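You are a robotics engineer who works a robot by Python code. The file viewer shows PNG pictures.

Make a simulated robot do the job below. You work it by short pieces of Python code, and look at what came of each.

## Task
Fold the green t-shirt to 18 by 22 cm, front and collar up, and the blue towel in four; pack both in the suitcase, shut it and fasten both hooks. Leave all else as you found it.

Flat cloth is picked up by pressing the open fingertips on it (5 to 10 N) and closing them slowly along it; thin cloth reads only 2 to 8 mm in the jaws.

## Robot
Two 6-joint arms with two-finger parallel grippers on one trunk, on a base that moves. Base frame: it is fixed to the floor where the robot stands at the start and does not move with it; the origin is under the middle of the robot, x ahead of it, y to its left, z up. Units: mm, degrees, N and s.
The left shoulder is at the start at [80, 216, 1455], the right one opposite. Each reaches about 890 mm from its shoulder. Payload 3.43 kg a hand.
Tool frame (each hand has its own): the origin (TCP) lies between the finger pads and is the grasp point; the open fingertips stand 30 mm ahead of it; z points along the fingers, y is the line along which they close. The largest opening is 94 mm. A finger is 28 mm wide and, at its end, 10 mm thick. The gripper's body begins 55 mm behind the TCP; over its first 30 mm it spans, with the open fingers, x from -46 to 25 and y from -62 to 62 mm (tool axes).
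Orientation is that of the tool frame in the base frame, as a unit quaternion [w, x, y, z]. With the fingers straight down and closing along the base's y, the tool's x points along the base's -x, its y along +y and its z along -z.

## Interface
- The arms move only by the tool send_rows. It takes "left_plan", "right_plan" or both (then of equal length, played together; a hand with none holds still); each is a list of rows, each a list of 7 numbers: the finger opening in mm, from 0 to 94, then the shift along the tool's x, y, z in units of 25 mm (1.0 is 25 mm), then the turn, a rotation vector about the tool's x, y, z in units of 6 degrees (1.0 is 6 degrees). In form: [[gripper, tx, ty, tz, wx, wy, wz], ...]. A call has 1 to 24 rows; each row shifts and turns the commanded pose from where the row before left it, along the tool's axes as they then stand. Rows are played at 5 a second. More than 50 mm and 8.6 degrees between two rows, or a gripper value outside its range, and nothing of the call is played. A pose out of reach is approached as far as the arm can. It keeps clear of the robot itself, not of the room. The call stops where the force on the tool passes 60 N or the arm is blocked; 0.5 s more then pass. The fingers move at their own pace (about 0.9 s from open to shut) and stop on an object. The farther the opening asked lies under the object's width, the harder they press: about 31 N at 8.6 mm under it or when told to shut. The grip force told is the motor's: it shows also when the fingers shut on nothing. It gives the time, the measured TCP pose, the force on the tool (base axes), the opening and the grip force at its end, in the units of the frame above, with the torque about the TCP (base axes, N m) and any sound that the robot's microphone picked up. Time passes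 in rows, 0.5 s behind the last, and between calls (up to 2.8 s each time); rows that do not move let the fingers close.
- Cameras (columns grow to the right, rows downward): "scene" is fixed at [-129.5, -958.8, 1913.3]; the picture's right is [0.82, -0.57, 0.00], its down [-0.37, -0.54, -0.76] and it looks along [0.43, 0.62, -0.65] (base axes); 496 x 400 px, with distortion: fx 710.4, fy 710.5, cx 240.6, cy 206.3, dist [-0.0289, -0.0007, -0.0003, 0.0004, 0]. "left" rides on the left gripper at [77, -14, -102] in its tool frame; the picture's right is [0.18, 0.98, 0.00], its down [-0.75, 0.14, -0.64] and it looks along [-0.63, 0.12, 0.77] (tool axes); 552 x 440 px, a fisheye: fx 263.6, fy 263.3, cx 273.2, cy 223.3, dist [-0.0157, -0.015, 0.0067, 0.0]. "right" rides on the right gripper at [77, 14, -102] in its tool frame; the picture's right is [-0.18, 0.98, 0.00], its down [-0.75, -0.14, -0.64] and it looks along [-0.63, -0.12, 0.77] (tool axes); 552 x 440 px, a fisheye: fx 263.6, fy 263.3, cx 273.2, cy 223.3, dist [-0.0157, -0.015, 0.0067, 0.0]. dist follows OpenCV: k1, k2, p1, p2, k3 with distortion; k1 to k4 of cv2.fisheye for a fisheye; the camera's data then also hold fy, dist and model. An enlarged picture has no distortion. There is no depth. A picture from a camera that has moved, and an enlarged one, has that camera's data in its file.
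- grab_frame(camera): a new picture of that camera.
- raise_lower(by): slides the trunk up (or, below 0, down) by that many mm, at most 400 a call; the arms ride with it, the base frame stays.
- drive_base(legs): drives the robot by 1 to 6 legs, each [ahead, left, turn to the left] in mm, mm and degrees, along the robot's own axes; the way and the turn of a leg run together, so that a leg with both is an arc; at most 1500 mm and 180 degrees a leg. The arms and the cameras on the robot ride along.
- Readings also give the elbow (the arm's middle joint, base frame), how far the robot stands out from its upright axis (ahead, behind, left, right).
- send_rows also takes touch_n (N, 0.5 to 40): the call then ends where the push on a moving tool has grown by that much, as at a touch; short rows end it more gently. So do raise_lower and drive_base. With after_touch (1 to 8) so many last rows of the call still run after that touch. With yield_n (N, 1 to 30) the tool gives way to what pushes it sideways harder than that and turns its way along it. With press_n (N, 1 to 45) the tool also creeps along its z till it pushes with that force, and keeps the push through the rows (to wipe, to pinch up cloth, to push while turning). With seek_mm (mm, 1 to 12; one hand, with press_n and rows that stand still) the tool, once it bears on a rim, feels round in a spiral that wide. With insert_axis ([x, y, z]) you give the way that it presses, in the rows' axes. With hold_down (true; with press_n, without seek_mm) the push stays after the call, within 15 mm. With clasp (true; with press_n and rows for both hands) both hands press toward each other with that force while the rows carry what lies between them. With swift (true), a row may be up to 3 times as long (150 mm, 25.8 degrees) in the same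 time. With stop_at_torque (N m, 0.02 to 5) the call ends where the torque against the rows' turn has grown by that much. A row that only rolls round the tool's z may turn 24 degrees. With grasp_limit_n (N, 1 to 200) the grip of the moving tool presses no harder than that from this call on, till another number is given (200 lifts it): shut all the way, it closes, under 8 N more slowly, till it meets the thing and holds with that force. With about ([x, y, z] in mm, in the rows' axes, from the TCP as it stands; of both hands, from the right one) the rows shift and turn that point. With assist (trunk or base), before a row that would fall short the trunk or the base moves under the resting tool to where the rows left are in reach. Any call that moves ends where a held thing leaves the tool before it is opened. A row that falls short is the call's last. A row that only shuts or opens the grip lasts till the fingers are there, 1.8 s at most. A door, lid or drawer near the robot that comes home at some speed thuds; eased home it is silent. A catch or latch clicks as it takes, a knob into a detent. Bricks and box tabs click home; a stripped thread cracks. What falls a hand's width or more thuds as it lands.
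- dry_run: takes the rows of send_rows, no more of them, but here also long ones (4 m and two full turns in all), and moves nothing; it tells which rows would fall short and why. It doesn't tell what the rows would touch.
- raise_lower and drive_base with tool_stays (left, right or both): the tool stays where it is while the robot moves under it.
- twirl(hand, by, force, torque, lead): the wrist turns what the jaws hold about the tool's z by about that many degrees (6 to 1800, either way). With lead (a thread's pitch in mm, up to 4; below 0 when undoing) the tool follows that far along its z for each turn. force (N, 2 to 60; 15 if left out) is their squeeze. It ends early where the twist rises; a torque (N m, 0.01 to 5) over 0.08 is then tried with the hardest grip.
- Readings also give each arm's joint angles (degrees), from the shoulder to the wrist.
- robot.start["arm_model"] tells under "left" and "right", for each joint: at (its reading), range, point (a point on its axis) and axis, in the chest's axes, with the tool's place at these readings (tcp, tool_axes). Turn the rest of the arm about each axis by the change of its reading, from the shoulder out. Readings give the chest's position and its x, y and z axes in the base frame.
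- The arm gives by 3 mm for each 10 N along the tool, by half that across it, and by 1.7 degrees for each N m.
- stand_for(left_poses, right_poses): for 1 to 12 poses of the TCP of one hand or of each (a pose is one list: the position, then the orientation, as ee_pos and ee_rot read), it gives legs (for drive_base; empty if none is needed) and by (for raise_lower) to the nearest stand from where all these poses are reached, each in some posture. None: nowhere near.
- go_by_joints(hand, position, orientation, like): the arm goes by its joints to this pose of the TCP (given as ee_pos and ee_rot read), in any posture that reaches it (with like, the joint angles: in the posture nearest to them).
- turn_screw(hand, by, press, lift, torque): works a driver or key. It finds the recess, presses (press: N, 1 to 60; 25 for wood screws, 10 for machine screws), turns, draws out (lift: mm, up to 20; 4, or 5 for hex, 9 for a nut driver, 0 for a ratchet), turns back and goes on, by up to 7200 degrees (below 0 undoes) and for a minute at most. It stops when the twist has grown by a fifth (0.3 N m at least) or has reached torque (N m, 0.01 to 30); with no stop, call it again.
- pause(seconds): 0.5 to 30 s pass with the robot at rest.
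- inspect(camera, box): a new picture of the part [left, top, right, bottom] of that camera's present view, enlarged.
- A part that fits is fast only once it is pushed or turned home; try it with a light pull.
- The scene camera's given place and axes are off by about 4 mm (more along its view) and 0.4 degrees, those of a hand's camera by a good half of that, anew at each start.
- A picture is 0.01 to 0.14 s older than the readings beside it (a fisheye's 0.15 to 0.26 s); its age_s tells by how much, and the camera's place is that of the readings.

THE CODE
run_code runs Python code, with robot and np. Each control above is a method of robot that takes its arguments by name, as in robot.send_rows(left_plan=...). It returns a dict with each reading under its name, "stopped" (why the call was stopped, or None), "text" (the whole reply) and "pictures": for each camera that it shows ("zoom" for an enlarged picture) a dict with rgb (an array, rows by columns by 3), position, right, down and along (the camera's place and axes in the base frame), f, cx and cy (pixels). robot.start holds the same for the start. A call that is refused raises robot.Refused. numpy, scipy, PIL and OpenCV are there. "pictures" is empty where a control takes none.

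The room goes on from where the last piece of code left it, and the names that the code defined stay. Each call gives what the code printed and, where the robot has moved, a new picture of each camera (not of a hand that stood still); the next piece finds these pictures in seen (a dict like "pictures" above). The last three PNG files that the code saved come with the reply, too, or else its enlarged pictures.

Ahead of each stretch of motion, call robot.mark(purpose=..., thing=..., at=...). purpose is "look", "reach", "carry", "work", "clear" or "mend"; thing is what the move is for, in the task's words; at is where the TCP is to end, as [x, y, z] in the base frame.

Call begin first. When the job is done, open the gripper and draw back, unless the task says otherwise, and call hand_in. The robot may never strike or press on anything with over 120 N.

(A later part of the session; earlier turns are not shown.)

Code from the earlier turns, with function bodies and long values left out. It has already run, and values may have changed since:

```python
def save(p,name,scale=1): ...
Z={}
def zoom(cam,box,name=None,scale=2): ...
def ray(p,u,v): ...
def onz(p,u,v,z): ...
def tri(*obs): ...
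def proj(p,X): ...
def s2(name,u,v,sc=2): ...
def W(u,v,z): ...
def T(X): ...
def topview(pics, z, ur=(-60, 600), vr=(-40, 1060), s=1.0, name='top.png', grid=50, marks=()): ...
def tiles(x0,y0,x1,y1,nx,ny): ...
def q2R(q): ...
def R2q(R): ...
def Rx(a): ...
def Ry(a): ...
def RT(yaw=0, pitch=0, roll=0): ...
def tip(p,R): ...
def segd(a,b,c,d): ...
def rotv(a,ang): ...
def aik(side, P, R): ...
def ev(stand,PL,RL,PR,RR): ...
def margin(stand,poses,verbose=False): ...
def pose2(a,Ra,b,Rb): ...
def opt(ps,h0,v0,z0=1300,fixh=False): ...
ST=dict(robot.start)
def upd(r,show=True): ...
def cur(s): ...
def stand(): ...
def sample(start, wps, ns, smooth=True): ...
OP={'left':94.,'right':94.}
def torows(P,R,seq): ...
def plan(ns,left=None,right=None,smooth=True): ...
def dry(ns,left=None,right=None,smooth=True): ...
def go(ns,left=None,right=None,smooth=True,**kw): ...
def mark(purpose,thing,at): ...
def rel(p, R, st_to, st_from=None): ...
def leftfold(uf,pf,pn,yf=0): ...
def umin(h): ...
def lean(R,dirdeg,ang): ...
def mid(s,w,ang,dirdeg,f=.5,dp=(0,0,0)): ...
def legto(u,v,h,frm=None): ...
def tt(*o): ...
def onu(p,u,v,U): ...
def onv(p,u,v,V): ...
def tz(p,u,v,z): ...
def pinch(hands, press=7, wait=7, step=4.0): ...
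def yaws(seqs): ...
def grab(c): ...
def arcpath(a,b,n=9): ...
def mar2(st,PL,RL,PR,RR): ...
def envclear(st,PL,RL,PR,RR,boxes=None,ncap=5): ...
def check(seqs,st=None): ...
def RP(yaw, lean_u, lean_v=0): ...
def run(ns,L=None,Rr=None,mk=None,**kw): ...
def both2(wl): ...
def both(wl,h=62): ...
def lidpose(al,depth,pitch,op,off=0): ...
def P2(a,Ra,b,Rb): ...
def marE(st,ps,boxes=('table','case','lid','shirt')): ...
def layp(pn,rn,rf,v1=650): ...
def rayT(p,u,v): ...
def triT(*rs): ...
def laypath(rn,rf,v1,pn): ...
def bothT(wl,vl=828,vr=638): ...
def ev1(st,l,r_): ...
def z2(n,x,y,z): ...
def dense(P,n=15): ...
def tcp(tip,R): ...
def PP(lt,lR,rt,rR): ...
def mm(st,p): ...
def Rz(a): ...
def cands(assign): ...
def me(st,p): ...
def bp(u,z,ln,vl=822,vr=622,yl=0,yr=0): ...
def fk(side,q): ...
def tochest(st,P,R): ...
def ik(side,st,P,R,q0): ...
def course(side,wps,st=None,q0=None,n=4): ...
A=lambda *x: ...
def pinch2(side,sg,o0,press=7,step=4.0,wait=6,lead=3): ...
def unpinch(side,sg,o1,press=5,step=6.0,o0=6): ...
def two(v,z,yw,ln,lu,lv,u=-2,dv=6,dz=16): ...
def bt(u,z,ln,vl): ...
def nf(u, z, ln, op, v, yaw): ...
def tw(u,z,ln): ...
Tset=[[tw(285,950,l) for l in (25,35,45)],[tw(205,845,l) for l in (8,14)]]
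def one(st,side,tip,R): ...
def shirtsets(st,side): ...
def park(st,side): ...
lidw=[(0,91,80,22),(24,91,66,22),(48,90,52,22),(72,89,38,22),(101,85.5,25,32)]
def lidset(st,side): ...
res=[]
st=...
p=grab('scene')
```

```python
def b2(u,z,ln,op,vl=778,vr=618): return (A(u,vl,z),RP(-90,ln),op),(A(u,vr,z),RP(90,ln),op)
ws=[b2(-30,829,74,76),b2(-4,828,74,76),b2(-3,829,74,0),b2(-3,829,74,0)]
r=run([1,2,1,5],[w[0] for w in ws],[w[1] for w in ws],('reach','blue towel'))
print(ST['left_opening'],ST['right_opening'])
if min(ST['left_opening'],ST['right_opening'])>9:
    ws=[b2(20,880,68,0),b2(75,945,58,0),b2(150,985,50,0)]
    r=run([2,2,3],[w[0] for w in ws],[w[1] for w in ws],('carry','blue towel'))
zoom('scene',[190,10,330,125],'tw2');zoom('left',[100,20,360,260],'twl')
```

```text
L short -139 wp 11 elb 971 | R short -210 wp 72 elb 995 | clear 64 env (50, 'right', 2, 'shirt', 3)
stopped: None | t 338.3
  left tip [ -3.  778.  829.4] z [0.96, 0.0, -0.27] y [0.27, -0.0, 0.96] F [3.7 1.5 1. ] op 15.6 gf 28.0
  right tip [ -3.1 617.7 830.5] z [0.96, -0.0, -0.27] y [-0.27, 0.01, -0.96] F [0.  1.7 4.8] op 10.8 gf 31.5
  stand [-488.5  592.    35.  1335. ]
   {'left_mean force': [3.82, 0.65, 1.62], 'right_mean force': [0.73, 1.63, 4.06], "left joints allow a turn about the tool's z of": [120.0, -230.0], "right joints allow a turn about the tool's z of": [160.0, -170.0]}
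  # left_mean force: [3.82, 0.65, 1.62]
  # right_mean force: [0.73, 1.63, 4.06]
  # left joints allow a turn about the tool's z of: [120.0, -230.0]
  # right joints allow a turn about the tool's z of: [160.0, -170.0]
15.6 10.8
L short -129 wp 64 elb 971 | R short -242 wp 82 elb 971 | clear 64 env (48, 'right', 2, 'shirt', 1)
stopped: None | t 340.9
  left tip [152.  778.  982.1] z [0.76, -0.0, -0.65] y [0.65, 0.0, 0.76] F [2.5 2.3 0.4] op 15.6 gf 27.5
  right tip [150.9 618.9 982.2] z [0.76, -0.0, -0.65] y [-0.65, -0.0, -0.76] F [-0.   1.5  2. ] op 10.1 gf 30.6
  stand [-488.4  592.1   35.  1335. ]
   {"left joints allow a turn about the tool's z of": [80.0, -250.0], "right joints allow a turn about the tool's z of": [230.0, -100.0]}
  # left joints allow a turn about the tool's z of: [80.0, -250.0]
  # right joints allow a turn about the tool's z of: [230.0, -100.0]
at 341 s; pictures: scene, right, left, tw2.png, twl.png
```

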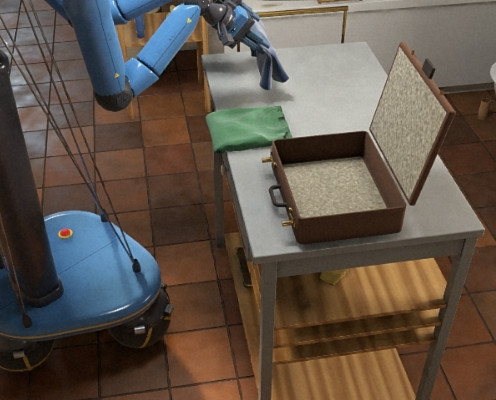

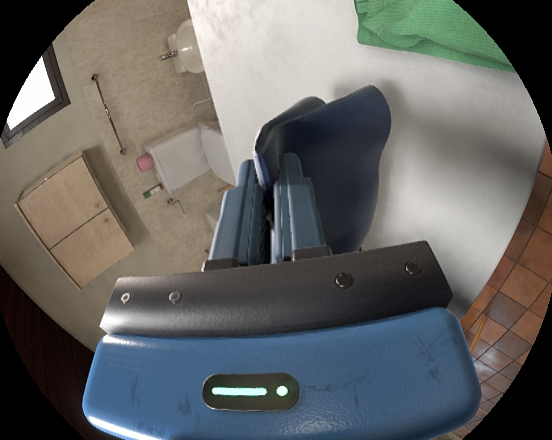

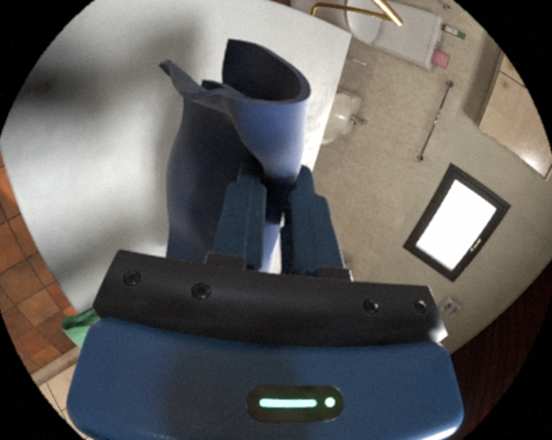

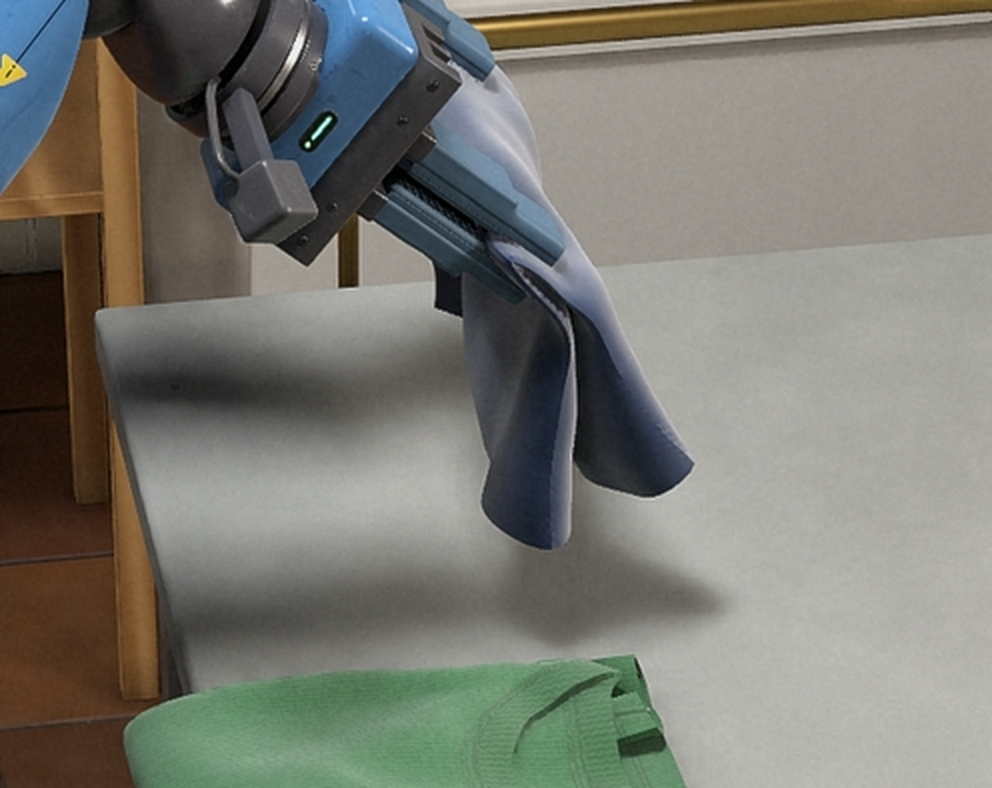

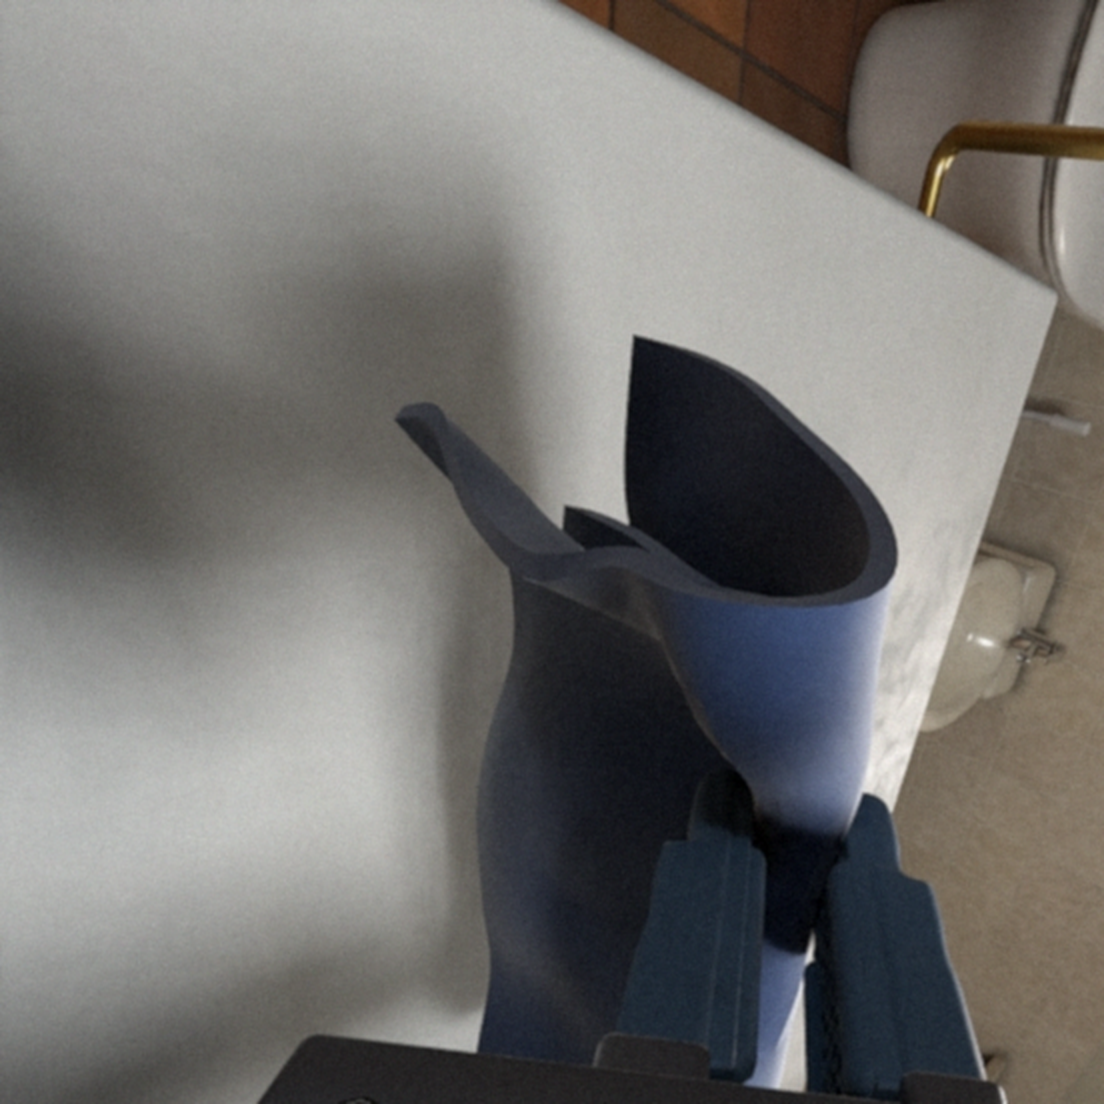

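```python
print(stand(), cur('left')[0], cur('right')[0], OP)
g=robot.grab_frame(camera='scene')
from PIL import Image
Image.fromarray(g['pictures']['scene']['rgb']).resize((992,800),Image.LANCZOS).save('/tmp/s.png')
```

```text
(np.float64(-488.3789866991911), np.float64(592.0749322093203), 35.0, 1335.0) [ 129.   778.1 1001.5] [ 128.   619.  1001.6] {'left': 0.0, 'right': 0.0}
at 343 s; pictures: s.png
```

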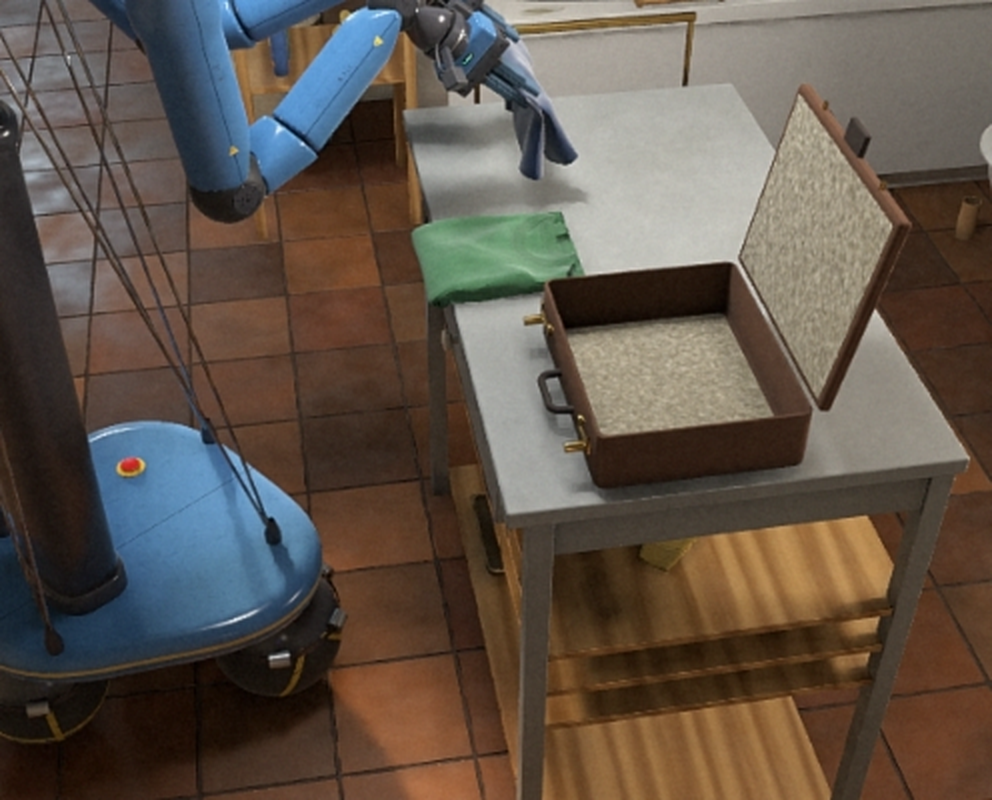

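```python
np.set_printoptions(suppress=True,precision=1)
def q_at(side,st,tip,R,q0):
    q,e=ik(side,st,tcp(tip,R),R,q0); return q,e
s0=stand(); 
qL=np.array(ST['left_joint angles']); qR=np.array(ST['right_joint angles'])
# tool-stays path
for t in np.linspace(0,1,6):
    st=(s0[0]+(-400-s0[0])*t, s0[1]+(564-s0[1])*t, 35-30*t,1420)
    l,r_=b2(152,1067,50,0)
    qL,e1=q_at('left',st,l[0],l[1],qL); qR,e2=q_at('right',st,r_[0],r_[1],qR)
    print(np.round(st),umin(st[2]).round(),qL[[0,1,3,4,5,6]],qR[[0,1,3,4,5,6]],round(e1,1),round(e2,1),ev1(st,l,r_))
SC=(-400,0,5,1420)
wl=[b2(*a,0,214,54) for a in [(152,1067,50),(230,1040,45),(285,960,35),(250,890,20),(200,845,10)]]
qL1=course('left',[w[0] for w in wl],SC,qL); qR1=course('right',[w[1] for w in wl],SC,qR)
for w in wl: print(ev1(SC,*w), me(SC,PP(w[0][0],w[0][1],w[1][0],w[1][1])))
print('shirt')
sh=[(A(195,214,960),RP(-90,10),40),(A(60,330,1010),RP(-90,40),60),(A(-80,469,900),RP(-90,70),80),(A(-70,469,845),RP(-90,74),80),(A(-3,469,832),RP(-90,74),80),(A(60,469,1000),RP(-90,50),0),(A(120,420,1110),RP(-90,15),0),(A(200,300,1110),RT(0,0,10),0),(A(222,250,1050),RT(0,0,20),0),(A(222,80,870),RT(0,0,10),0)]
course('left',sh,SC,qL1)
```

```text
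[-488.  592.   35. 1420.] -310.0 [-39.   30.1  83.3  -3.4 -63.6 -85.9] [  5.   -0.1 126.8 -22.8 -81.5 -66.1] 0.0 0.0 L short -126 wp 64 yaw -39 elb 1125 R short -311 wp 82 yaw -5 elb 1058 clr 64
[-471.  586.   29. 1420.] -301.0 [-33.3  23.8  93.8  -3.5 -67.7 -85.9] [ -5.    1.5 125.  -25.6 -82.7 -63. ] 0.0 0.0 L short -164 wp 68 yaw -33 elb 1103 R short -302 wp 83 yaw 5 elb 1059 clr 64
[-453.  581.   23. 1420.] -290.0 [-27.3  17.7 103.2  -3.4 -71.1 -86.1] [-14.4   3.4 122.8 -27.9 -83.6 -60.4] 0.0 0.0 L short -203 wp 71 yaw -27 elb 1086 R short -292 wp 84 yaw 14 elb 1060 clr 64
[-435.  575.   17. 1420.] -278.0 [-20.9  11.8 111.9  -3.1 -73.7 -86.6] [-23.1   5.4 120.3 -29.7 -84.2 -58.3] 0.0 0.0 L short -240 wp 74 yaw -21 elb 1073 R short -280 wp 84 yaw 23 elb 1063 clr 64
[-418.  570.   11. 1420.] -265.0 [-14.    5.8 119.8  -2.4 -75.6 -87.5] [-31.2   7.4 117.7 -31.1 -84.6 -56.5] 0.0 0.0 L short -277 wp 76 yaw -14 elb 1063 R short -267 wp 85 yaw 31 elb 1065 clr 64
[-400.  564.    5. 1420.] -250.0 [ -6.4  -0.3 127.1  -1.1 -76.8 -88.8] [-38.7   9.4 115.  -32.1 -84.7 -55.1] 0.0 0.0 L short -313 wp 77 yaw -6 elb 1057 R short -255 wp 85 yaw 39 elb 1069 clr 64
   left [ 152.  214. 1067.] [ -6.  -0. 127.  -1. -77. -89.] 
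   left [ 230.  214. 1040.] [ -6.  12. 109.  -1. -76. -89.] 
   left [285. 214. 960.] [ -6.  23.  83.  -1. -71. -89.] 
   left [250. 214. 890.] [ -6.  25.  71.  -0. -77. -89.] 
   left [200. 214. 845.] [ -6.  24.  68.  -0. -82. -89.] 
   right [ 152.   54. 1067.] [-39.   9. 115. -32. -85. -55.] 
   right [ 230.   54. 1040.] [-31.  19.  99. -25. -80. -59.] 
   right [285.  54. 960.] [-25.  28.  74. -18. -72. -59.] 
   right [250.  54. 890.] [-24.  31.  62. -10. -76. -60.] 
   right [200.  54. 845.] [-25.  30.  58.  -5. -79. -60.] 
L short -313 wp 77 yaw -6 elb 1057 R short -255 wp 85 yaw 39 elb 1069 clr 64 54.0
L short -228 wp 76 yaw -6 elb 1073 R short -186 wp 80 yaw 31 elb 1089 clr 64 54.0
L short -126 wp 71 yaw -6 elb 1100 R short -97 wp 72 yaw 25 elb 1118 clr 64 41
L short -88 wp 77 yaw -6 elb 1109 R short -62 wp 76 yaw 24 elb 1130 clr 64 47
L short -79 wp 82 yaw -6 elb 1103 R short -52 wp 79 yaw 25 elb 1125 clr 64 44.3033195149319
shirt
   left [195. 214. 960.] [  -6.   25.   87.   -0. -102.  -89.] 
   left [  60.  330. 1010.] [  19.   -9.  130.   15.  -84. -110.] 
   left [-80. 469. 900.] [  76.  -15.   97.   71.  -79. -185.] 
   left [-70. 469. 845.] [  75.  -11.   80.   78.  -75. -198.] 
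   left [ -3. 469. 832.] [  61.   -7.   74.   84.  -62. -198.] 
   left [  60.  469. 1000.] [  43.   -2.  116.   36.  -78. -134.] 
   left [ 120.  420. 1110.] [  21.   29.  110.    8. -125. -111.] 
   left [ 200.  300. 1110.] [  -1.   42.   87.  -13. -127.  -12.] 
   left [ 222.  250. 1050.] [ -10.   40.   76.  -22. -116.   -4.] 
   left [222.  80. 870.] [-23.  45.  35. -10. -84.  19.]
at 343 s; pictures: none, as the robot has not moved
```

```python
def RS(psi,ln): return Rz(psi)@RP(90,ln)
sh=[(A(195,214,960),RP(-90,10),40),(A(100,300,1010),RP(0,35),60),(A(-60,440,920),RP(80,65),80),(A(-70,469,845),RS(0,74),80),(A(-3,469,832),RS(0,74),80),(A(40,469,1000),RS(0,60),0),(A(100,400,1110),RS(-30,50),0),(A(190,200,1110),RS(-75,45),0),(A(222,80,1050),RS(-90,40),0),(A(222,150,930),RS(-90,30),0),(A(222,225,865),RS(-90,20),0)]
for SCx in [(-400,0,5,1420),(-420,100,5,1420),(-450,150,0,1420),(-450,150,10,1400)]:
    print(SCx)
    l,r_=b2(152,1067,50,0,214,54)
    q0,_=q_at('left',SCx,l[0],l[1],qL); q1,_=q_at('right',SCx,r_[0],r_[1],qR)
    print([round(me(SCx,PP(w[0][0],w[0][1],w[1][0],w[1][1]))) for w in wl])
    q0,_=q_at('left',SCx,sh[0][0],sh[0][1],q0)
    course('left',sh,SCx,q0)
print(robot.start['arm_model']['left'].keys() if isinstance(robot.start['arm_model']['left'],dict) else robot.start['arm_model']['left'])
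print(robot.start['arm_model']['left'])
```

```text
(-400, 0, 5, 1420)
[54, 54, 41, 47, 44]
   left [195. 214. 960.] [  -6.   25.   87.   -0. -102.  -89.] 
   left [ 100.  300. 1010.] [  9.  -1. 125.   8. -90. -12.] 
   left [-60. 440. 920.] [ 68. -20. 108.  64. -74.  -4.] 
   left [-70. 469. 845.] [ 75. -11.  80.  78. -75. -18.] 
   left [ -3. 469. 832.] [ 61.  -7.  74.  84. -62. -18.] 
   left [  40.  469. 1000.] [ 50.  -7. 115.  48. -71.  35.] 
   left [ 100.  400. 1110.] [  38.   15.  117.   49. -105.   42.] 
   left [ 190.  200. 1110.] [  11.   32.   92.   51. -114.   25.] 
   left [ 222.   80. 1050.] [  -4.   38.   72.   42. -106.   13.] 
   left [222. 150. 930.] [ -0.  36.  58.  30. -96.  -2.] 
   left [222. 225. 865.] [  3.  39.  44.  20. -86. -10.] 
(-420, 100, 5, 1420)
[54, 54, 41, 47, 45]
   left [195. 214. 960.] [-17.  30.  79.  -2. -99. -79.] 
   left [ 100.  300. 1010.] [ -9.   0. 123.  -2. -89.   3.] 
   left [-60. 440. 920.] [ 49. -33. 116.  64. -54.  -0.] 
   left [-70. 469. 845.] [ 62. -24.  90.  84. -63. -19.] 
   left [ -3. 469. 832.] [ 43. -18.  83.  91. -46. -19.] 
   left [  40.  469. 1000.] [ 32. -17. 123.  38. -59.  48.] 
   left [ 100.  400. 1110.] [ 24.   9. 125.  42. -99.  51.] 
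   left [ 190.  200. 1110.] [  -1.   32.   92.   46. -106.   31.] 
   left [ 222.   80. 1050.] [-14.  43.  63.  40. -97.  17.] 
   left [222. 150. 930.] [-10.  41.  49.  30. -87.   5.] 
   left [222. 225. 865.] [ -7.  44.  35.  20. -79.  -2.] 
(-450, 150, 0, 1420)
[54, 54, 41, 36, 27]
   left [195. 214. 960.] [-16.  33.  73.  -3. -97. -74.] 
   left [ 100.  300. 1010.] [-11.   3. 120.  -6. -89.   9.] 
   left [-60. 440. 920.] [ 37. -36. 117.  61. -39.   7.] 
   left [-70. 469. 845.] [ 54. -29.  92.  90. -51. -21.] 
   left [ -3. 469. 832.] [ 36. -21.  85.  99. -35. -22.] 
   left [  40.  469. 1000.] [ 27. -19. 125.  29. -53.  57.] 
   left [ 100.  400. 1110.] [ 22.   8. 127.  37. -96.  56.] 
   left [ 190.  200. 1110.] [  -1.   33.   89.   44. -103.   34.] 
   left [ 222.   80. 1050.] [-13.  47.  56.  39. -91.  18.] 
   left [222. 150. 930.] [ -9.  46.  39.  30. -81.   6.] 
   left [222. 225. 865.] [ -6.  52.  20.  21. -70.  -1.] 
(-450, 150, 10, 1400)
[54, 54, 41, 9, 2]
   left [195. 214. 960.] [-26.  42.  62.  -3. -94. -74.] 
   left [ 100.  300. 1010.] [-22.  10. 115.  -7. -91.   9.] 
   left [-60. 440. 920.] [ 15. -33. 119.  46. -32.  28.] 
   left [-70. 469. 845.] [ 29. -28.  96.  92. -38. -15.] 
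   left [ -3. 469. 832.] [ 17. -19.  88.  96. -26. -15.] 
   left [  40.  469. 1000.] [ 11. -13. 124.  22. -55.  66.] 
   left [ 100.  400. 1110.] [  8.  14. 122.  35. -96.  59.] 
   left [ 190.  200. 1110.] [ -12.   40.   80.   44. -100.   33.] 
   left [ 222.   80. 1050.] [-23.  58.  36.  39. -85.  13.] 
   left [222. 150. 930.] [-20.  61.  12.  31. -70.   0.] err 4.4
   left [222. 225. 865.] [-17.  57.  12.  21. -65.  -1.] err 11.6
dict_keys(['at', 'range', 'point', 'axis', 'slides', 'tcp', 'tool_axes'])
{'at': [-6.28, 19.57, 0.0, 92.39, 0.01, -111.95, 6.24], 'range': [[-107.0, 107.0], [-66.0, 124.0], [0.0, 0.0], [2.0, 147.0], [-164.0, 164.0], [-115.0, 115.0], [-172.0, 172.0]], 'point': [[79.7, 215.7, 102.1], [79.7, 215.7, 0.2], [115.9, 211.7, -102.2], [235.1, 198.6, -328.9], [342.5, 186.8, -325.2], [541.6, 164.9, -244.3], [541.6, 164.8, -314.3]], 'axis': [[-0.0002, 0.0, 1.0], [-0.1093, -0.994, 0.0], [0.0, 0.0, 0.0], [-0.1093, -0.994, 0.0], [-0.9218, 0.1014, -0.3742], [-0.1094, -0.994, 0.0002], [-0.0003, 0.0002, 1.0]], 'slides': [False, False, False, False, False, False, False], 'tcp': [541.7, 164.8, -449.3], 'tool_axes': [[-1.0, 0.0008, -0.0003], [0.0008, 1.0, -0.0002], [0.0003, -0.0002, -1.0]]}
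at 343 s; pictures: none, as the robot has not moved
```

```python
arc=[(101,85.5,25,32),(92,85,27,25),(72,87,38,22),(48,90,52,22),(24,91,66,22),(0,91,74,22)]
for SCx in [(-420,100,5,1420),(-400,100,5,1420),(-400,60,5,1420),(-400,130,0,1420)]:
    print(SCx)
    l,r_=b2(152,1067,50,0,214,54)
    q0,_=q_at('left',SCx,l[0],l[1],qL); q1,_=q_at('right',SCx,r_[0],r_[1],qR)
    for side,yaw,q in (('left',-90,q0),('left',90,q0+A(0,0,0,0,0,0,180) if False else q0+np.array([0,0,0,0,0,0,180])),('right',90,q1)):
        w=[(A(*lidpose(*a)[0]),RP(yaw,a[2]),a[3]) for a in arc]
        qq,_=q_at(side,SCx,w[0][0],w[0][1],q)
        print(' yaw',yaw); course(side,w,SCx,qq)
```

```text
(-420, 100, 5, 1420)
 yaw -90
   left [ 397.  152. 1154.] [-19.  74.  24.  -6. -74. -75.] 
   left [ 357.  152. 1161.] [-21.  59.  56.  -7. -89. -76.] 
   left [ 270.  152. 1149.] [-24.  37.  94. -12. -94. -76.] 
   left [ 179.  152. 1097.] [-31.  13. 115. -20. -79. -70.] 
   left [ 116.  152. 1014.] [-38.  -7. 113. -39. -52. -48.] 
   left [ 91. 152. 912.] [-42. -10.  93. -74. -37.  -8.] 
 yaw 90
   left [ 397.  152. 1154.] [-19.  74.  24.  -6. -74. 105.] 
   left [ 357.  152. 1161.] [-21.  59.  56.  -7. -89. 104.] 
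   left [ 270.  152. 1149.] [-24.  37.  94. -12. -94. 104.] 
   left [ 179.  152. 1097.] [-31.  13. 115. -20. -79. 110.] 
   left [ 116.  152. 1014.] [-38.  -7. 113. -39. -52. 132.] 
   left [ 91. 152. 912.] [-42. -10.  93. -74. -37. 172.] 
 yaw 90
   right [ 397.  152. 1154.] [-18.  71.  32. -10. -79. -67.] 
   right [ 357.  152. 1161.] [-19.  58.  58. -11. -92. -68.] 
   right [ 270.  152. 1149.] [-25.  38.  93. -18. -96. -67.] 
   right [ 179.  152. 1097.] [-35.  15. 111. -30. -83. -59.] 
   right [ 116.  152. 1014.] [-44.  -2. 108. -51. -63. -35.] 
   right [ 91. 152. 912.] [-49.  -4.  87. -76. -54.  -2.] 
(-400, 100, 5, 1420)
 yaw -90
   left [ 397.  152. 1154.] [-20.  66.  42.  -6. -84. -76.] 
   left [ 357.  152. 1161.] [-21.  55.  64.  -7. -93. -76.] 
   left [ 270.  152. 1149.] [-25.  35.  98. -12. -97. -75.] 
   left [ 179.  152. 1097.] [-32.  11. 118. -21. -81. -69.] 
   left [ 116.  152. 1014.] [-40.  -9. 115. -41. -53. -46.] 
   left [ 91. 152. 912.] [-45. -13.  95. -75. -39.  -7.] 
 yaw 90
   left [ 397.  152. 1154.] [-20.  66.  42.  -6. -84. 104.] 
   left [ 357.  152. 1161.] [-21.  55.  64.  -7. -93. 104.] 
   left [ 270.  152. 1149.] [-25.  35.  98. -12. -97. 105.] 
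   left [ 179.  152. 1097.] [-32.  11. 118. -21. -81. 111.] 
   left [ 116.  152. 1014.] [-40.  -9. 115. -41. -53. 134.] 
   left [ 91. 152. 912.] [-45. -13.  95. -75. -39. 173.] 
 yaw 90
   right [ 397.  152. 1154.] [-18.  64.  46. -10. -87. -68.] 
   right [ 357.  152. 1161.] [-20.  55.  65. -11. -95. -68.] 
   right [ 270.  152. 1149.] [-26.  36.  97. -19. -98. -67.] 
   right [ 179.  152. 1097.] [-36.  13. 114. -32. -85. -58.] 
   right [ 116.  152. 1014.] [-47.  -4. 110. -53. -65. -33.] 
   right [ 91. 152. 912.] [-52.  -6.  88. -76. -57.  -1.] 
(-400, 60, 5, 1420)
 yaw -90
   left [ 397.  152. 1154.] [-16.  63.  48.  -5. -86. -79.] 
   left [ 357.  152. 1161.] [-17.  54.  68.  -6. -95. -79.] 
   left [ 270.  152. 1149.] [-21.  33. 101. -10. -97. -79.] 
   left [ 179.  152. 1097.] [-26.   8. 121. -17. -80. -74.] 
   left [ 116.  152. 1014.] [-33. -13. 118. -35. -48. -52.] 
   left [ 91. 152. 912.] [-37. -16.  98. -74. -32.  -9.] 
 yaw 90
   left [ 397.  152. 1154.] [-16.  63.  48.  -5. -86. 101.] 
   left [ 357.  152. 1161.] [-17.  54.  68.  -6. -95. 101.] 
   left [ 270.  152. 1149.] [-21.  33. 101. -10. -97. 101.] 
   left [ 179.  152. 1097.] [-26.   8. 121. -17. -80. 106.] 
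   left [ 116.  152. 1014.] [-33. -13. 118. -35. -48. 128.] 
   left [ 91. 152. 912.] [-37. -16.  98. -74. -32. 171.] 
 yaw 90
   right [ 397.  152. 1154.] [-22.  70.  33. -11. -81. -64.] 
   right [ 357.  152. 1161.] [-24.  58.  58. -13. -92. -65.] 
   right [ 270.  152. 1149.] [-30.  38.  91. -21. -97. -64.] 
   right [ 179.  152. 1097.] [-40.  17. 109. -34. -85. -55.] 
   right [ 116.  152. 1014.] [-51.   2. 104. -55. -68. -30.] 
   right [ 91. 152. 912.] [-56.  -0.  83. -76. -60.  -0.] 
(-400, 130, 0, 1420)
 yaw -90
   left [ 397.  152. 1154.] [-17.  62.  49.  -7. -88. -74.] 
   left [ 357.  152. 1161.] [-19.  53.  68.  -8. -96. -74.] 
   left [ 270.  152. 1149.] [-23.  34. 100. -14. -98. -73.] 
   left [ 179.  152. 1097.] [-32.  10. 119. -25. -82. -66.] 
   left [ 116.  152. 1014.] [-41.  -9. 115. -46. -57. -41.] 
   left [ 91. 152. 912.] [-46. -12.  94. -75. -46.  -4.] 
 yaw 90
   left [ 397.  152. 1154.] [-17.  62.  49.  -7. -87. 106.] 
   left [ 357.  152. 1161.] [-19.  53.  68.  -8. -96. 106.] 
   left [ 270.  152. 1149.] [-23.  34. 100. -14. -98. 107.] 
   left [ 179.  152. 1097.] [-32.  10. 119. -25. -82. 114.] 
   left [ 116.  152. 1014.] [-41.  -9. 115. -46. -57. 139.] 
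   left [ 91. 152. 912.] [-46. -12.  94. -75. -46. 176.] 
 yaw 90
   right [ 397.  152. 1154.] [-21.  67.  40.  -9. -83. -70.] 
   right [ 357.  152. 1161.] [-23.  56.  62. -10. -93. -70.] 
   right [ 270.  152. 1149.] [-28.  36.  96. -17. -97. -69.] 
   right [ 179.  152. 1097.] [-37.  13. 114. -29. -83. -61.] 
   right [ 116.  152. 1014.] [-47.  -4. 111. -50. -61. -37.] 
   right [ 91. 152. 912.] [-52.  -7.  89. -76. -52.  -3.]
at 343 s; pictures: none, as the robot has not moved
```

```python
SC=(-410,110,3,1420)
mark('carry','blue towel',(129,778,1086))
r=robot.raise_lower(by=85); upd(r)
if not r['stopped']:
    mark('carry','blue towel',(129,296,1086))
    r=robot.drive_base(legs=[legto(-410,592,3)],tool_stays='both'); upd(r)
```

```text
stopped: None | t 344.2
  left tip [ 152.1  778.6 1066.5] z [0.76, -0.0, -0.65] y [0.65, 0.0, 0.76] F [ 3.   2.8 -0.4] op 15.6 gf 27.4
  right tip [ 151.2  619.  1066.7] z [0.76, -0.0, -0.65] y [-0.65, -0.0, -0.76] F [-1.   2.7  1.2] op 10.1 gf 30.7
  stand [-488.6  592.    35.  1419.7]
stopped: None | t 349.2
  left tip [ 151.1  780.7 1067.1] z [0.76, -0.0, -0.65] y [0.65, 0.01, 0.76] F [ 2.  -1.5  0.4] op 15.6 gf 27.7
  right tip [ 150.5  621.6 1066.5] z [0.76, 0.0, -0.65] y [-0.65, -0.01, -0.76] F [ 1.2  2.4 -0.2] op 10.1 gf 30.9
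  stand [-411.   590.     3.6 1419.7]
at 349 s; pictures: scene, right, left
```

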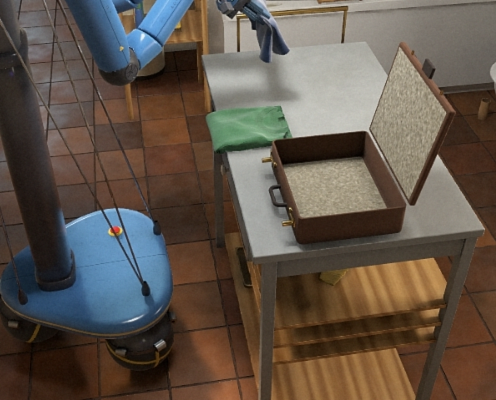

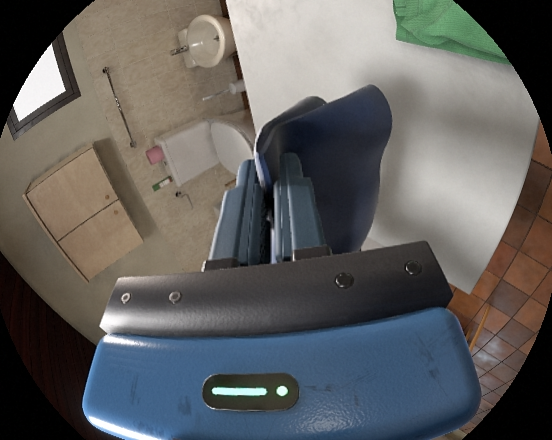

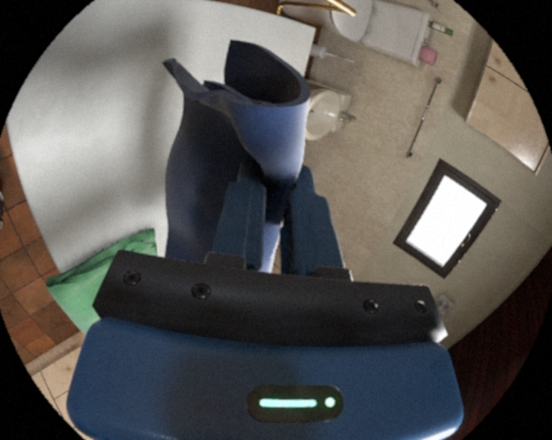

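```python
mark('carry','blue towel',(129,300,1086))
r=robot.drive_base(legs=[legto(-410,110,3.6)]); upd(r)
zoom('scene',(190,20,450,260),'c1')
```

```text
stopped: None | t 352.6
  left tip [ 149.1  305.8 1066.5] z [0.76, 0.0, -0.65] y [0.65, 0.01, 0.76] F [ 2.1 -0.  -0.3] op 15.6 gf 28.1
  right tip [ 149.1  146.6 1066.3] z [0.76, 0.0, -0.65] y [-0.65, -0.01, -0.76] F [2.3 3.3 1.6] op 10.1 gf 31.1
  stand [-415.2  112.1    3.6 1419.7]
at 353 s; pictures: scene, right, left, c1.png
```

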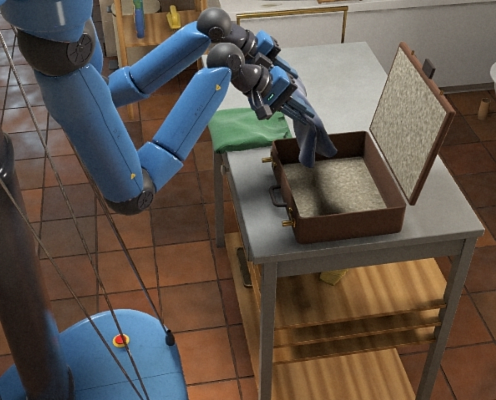

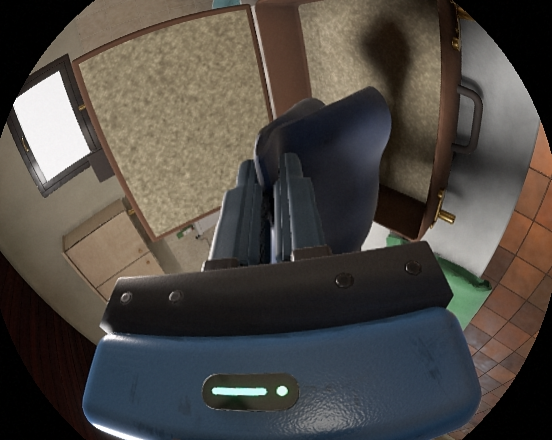

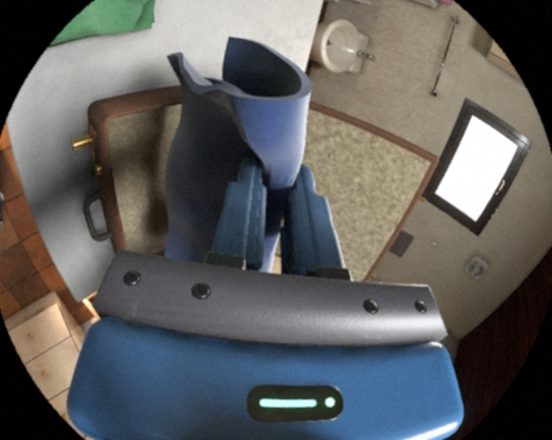

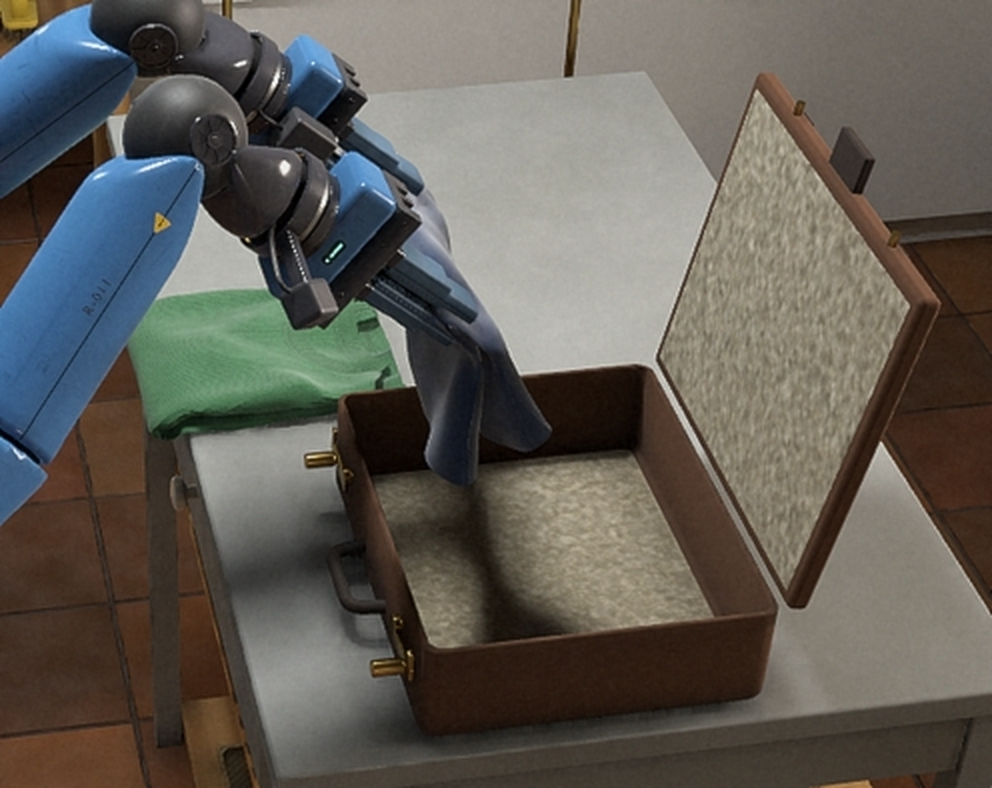

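```python
zoom('left',(230,0,500,270),'l1'); zoom('right',(60,0,330,270),'r1')
```

```text
at 353 s; pictures: l1.png, r1.png
```

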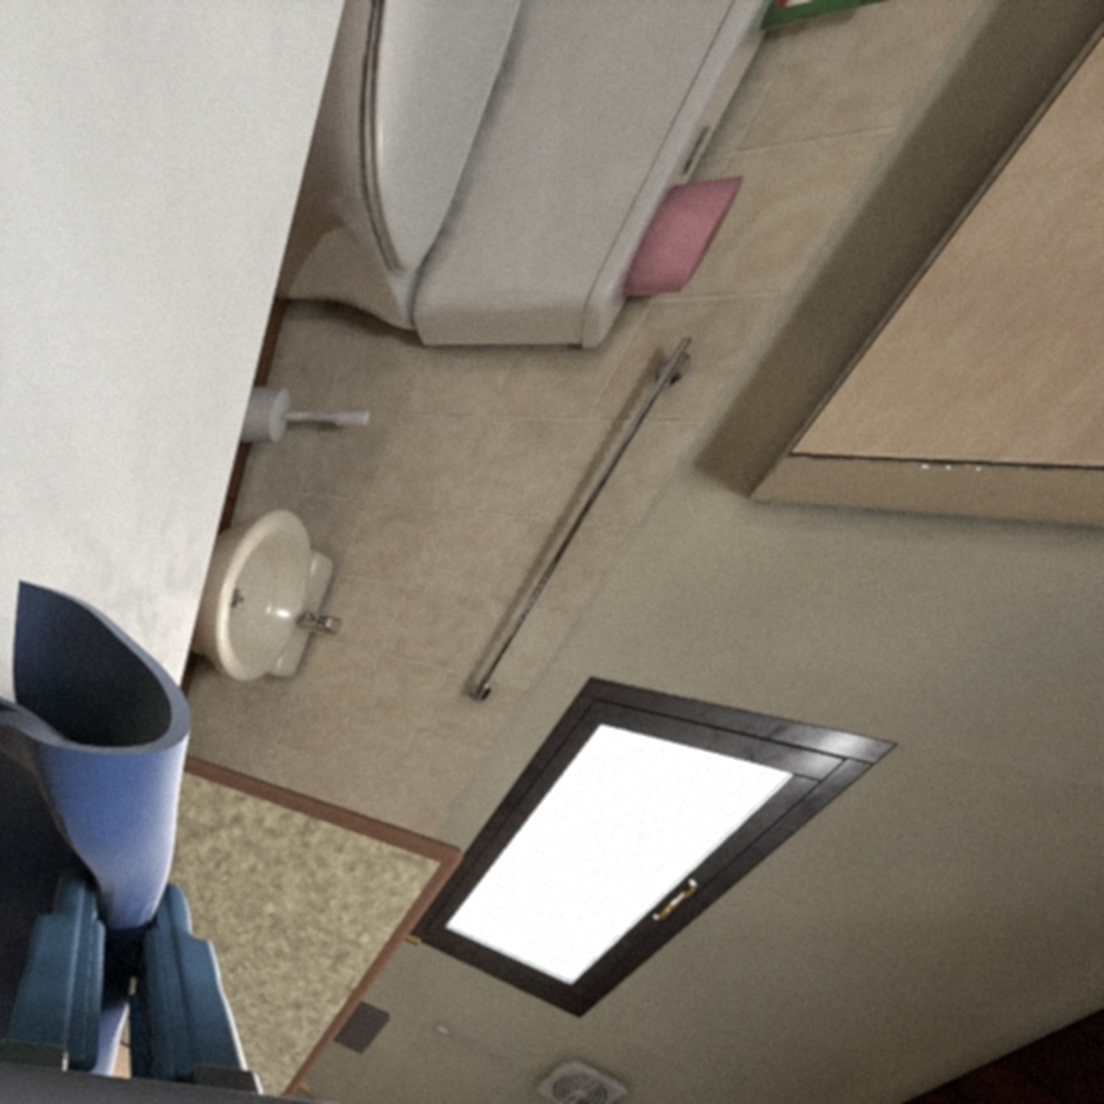

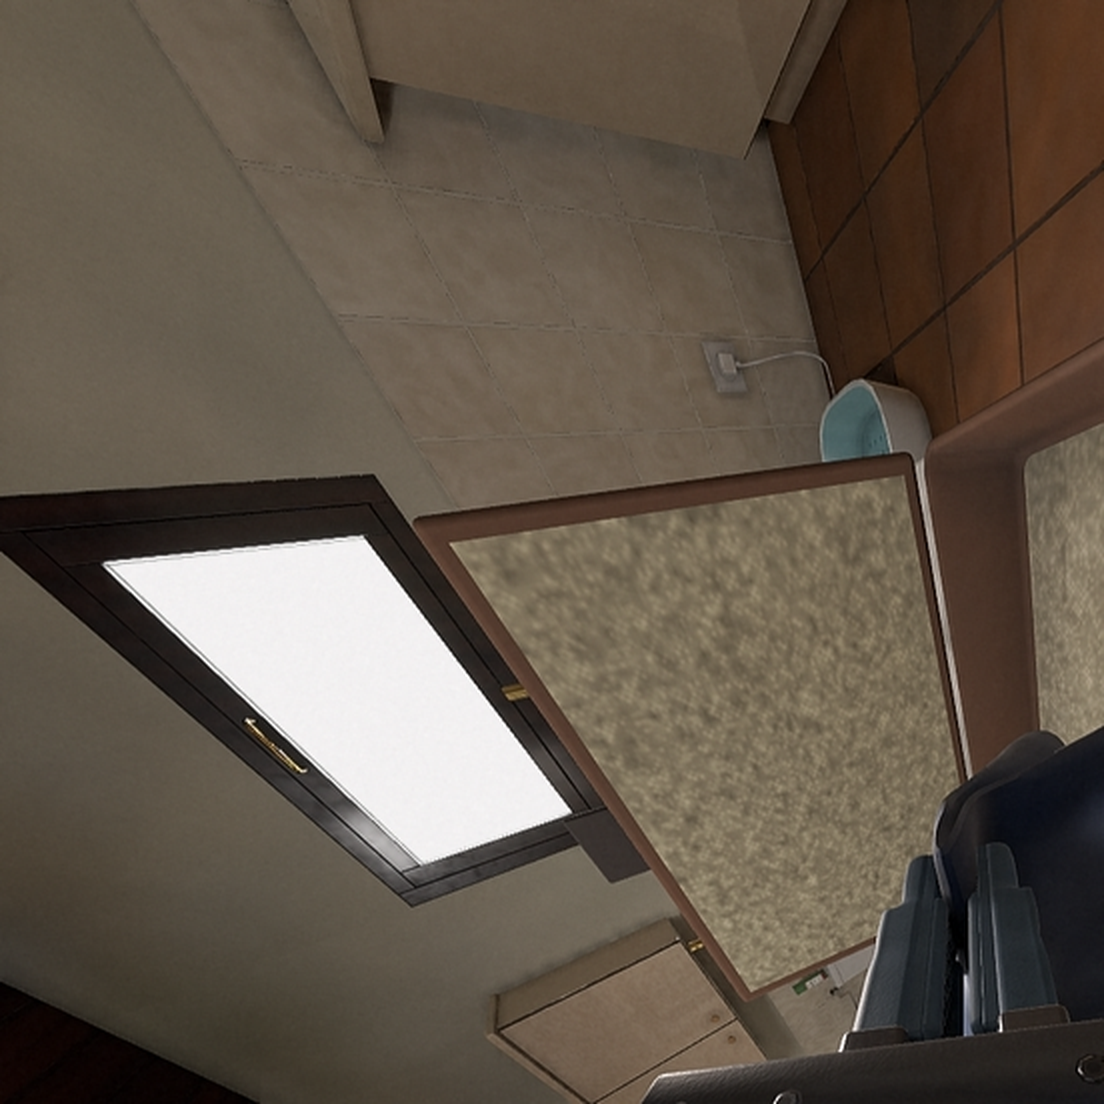

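```python
zoom('left',(60,20,320,280),'l1'); zoom('right',(240,0,500,260),'r1')
```

```text
at 353 s; pictures: l1.png, r1.png
```

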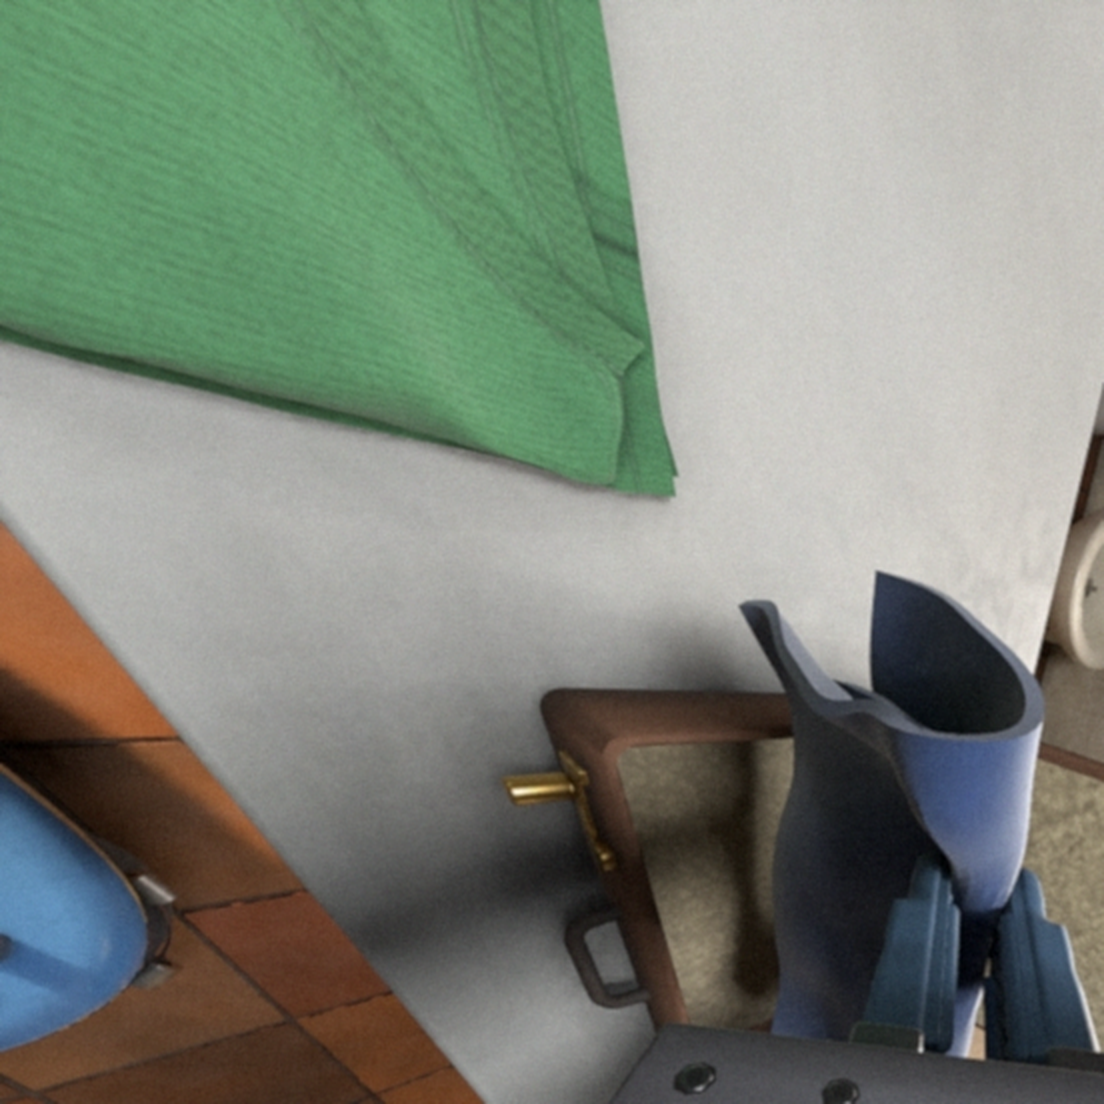

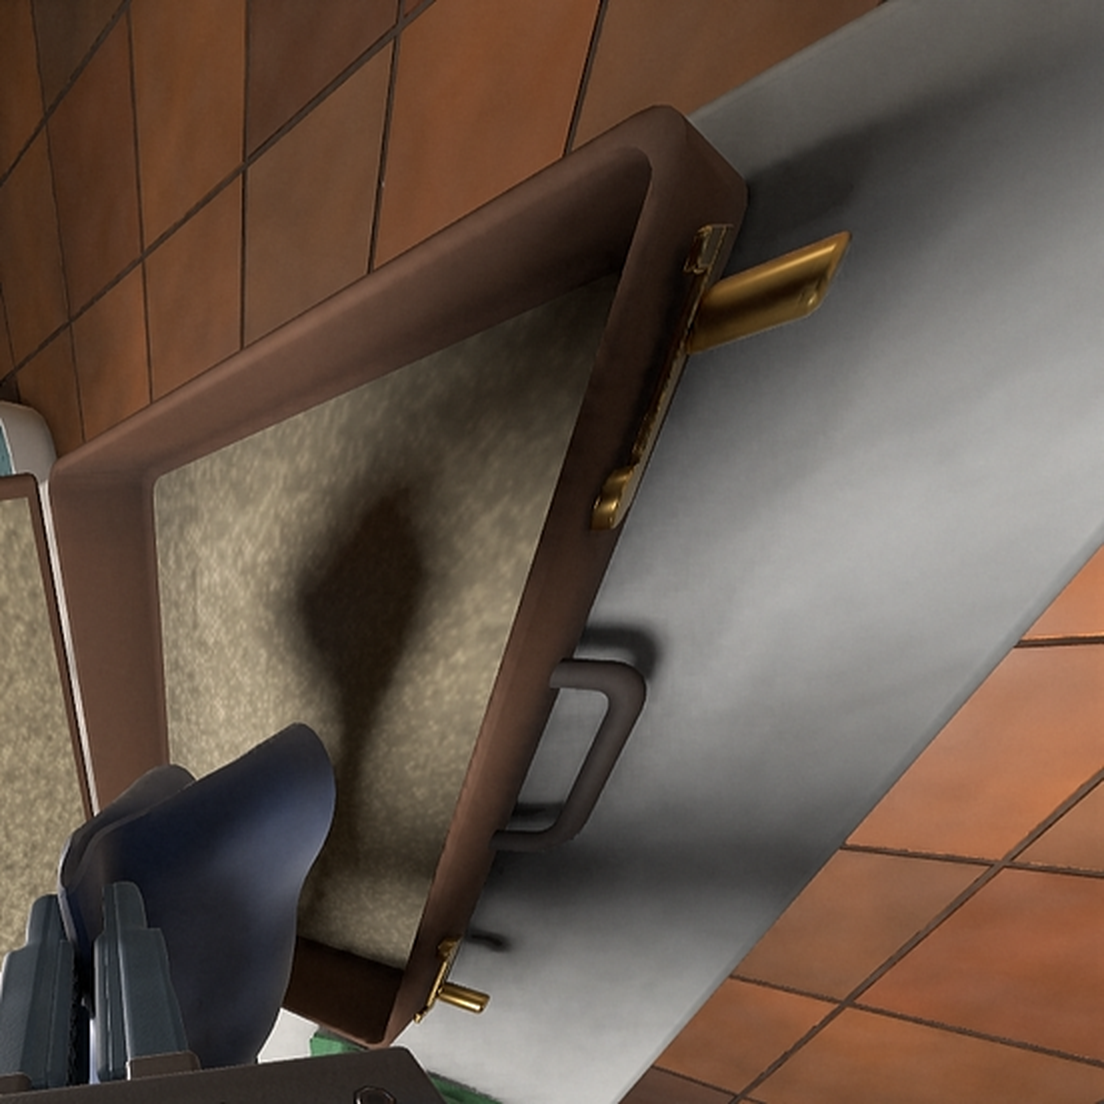

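```python
for n,x,y,z in [('r1',645,152,904),('r1',62,475,904),('r1',388,1040,904),('r1',155,478,826),('r1',405,968,826),('l1',618,745,904),('l1',545,692,904),('c1',428,648,904),('c1',765,607,904),('c1',350,400,904),('c1',645,370,904),('c1',638,450,826)]:
    print(n,x,y,z2(n,x,y,z))
print(tt(s2('c1',465,483),s2('r1',305,725)), tt(s2('c1',540,448),s2('r1',175,768)))
for x,y in [(742,606),(878,572),(1040,720),(830,712),(950,740)]:
    print((x,y),[tz(*s2('l1',x,y),z).round() for z in (950,980,1010,1050,1070)])
print('hooks',tt(s2('l1',508,790),s2('r1',487,1002)),tt(s2('c1',306,460),s2('r1',487,1002)),tt(s2('c1',372,668),s2('r1',830,272)))
```

```text
r1 645 152 [107.9  13.5 904. ]
r1 62 475 [327.8  11.6 904. ]
r1 388 1040 [104.5 290.3 904. ]
r1 155 478 [335.4  14.  826. ]
r1 405 968 [129.2 294.5 826. ]
l1 618 745 [107.4 305.6 904. ]
l1 545 692 [ 89.2 324.7 904. ]
c1 428 648 [100.8  13.5 904. ]
c1 765 607 [332.1  16.4 904. ]
c1 350 400 [107.1 295.1 904. ]
c1 645 370 [335.5 296.2 904. ]
c1 638 450 [340.  298.9 826. ]
(array([146.3, 114.2, 957.4]), [0.7, 0.7]) (array([201.7, 129.4, 968.2]), [1.1, 1.1])
(742, 606) [array([142., 363., 950.]), array([126., 366., 980.]), array([ 109.,  369., 1010.]), array([  87.,  373., 1050.]), array([  76.,  375., 1070.])]
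(878, 572) [array([202., 381., 950.]), array([176., 381., 980.]), array([ 150.,  381., 1010.]), array([ 116.,  381., 1050.]), array([  99.,  382., 1070.])]
(1040, 720) [array([359., 322., 950.]), array([308., 332., 980.]), array([ 258.,  341., 1010.]), array([ 190.,  354., 1050.]), array([ 156.,  360., 1070.])]
(830, 712) [array([179., 330., 950.]), array([156., 338., 980.]), array([ 134.,  346., 1010.]), array([ 105.,  357., 1050.]), array([  90.,  363., 1070.])]
(950, 740) [array([263., 314., 950.]), array([228., 324., 980.]), array([ 192.,  335., 1010.]), array([ 145.,  350., 1050.]), array([ 121.,  357., 1070.])]
hooks (array([ 74.1, 275.1, 859.9]), [0.8, 0.8]) (array([ 70.8, 264.8, 874.9]), [2.3, 2.3]) (array([ 71.6,  39.2, 868.2]), [1.3, 1.3])
at 353 s; pictures: none, as the robot has not moved
```

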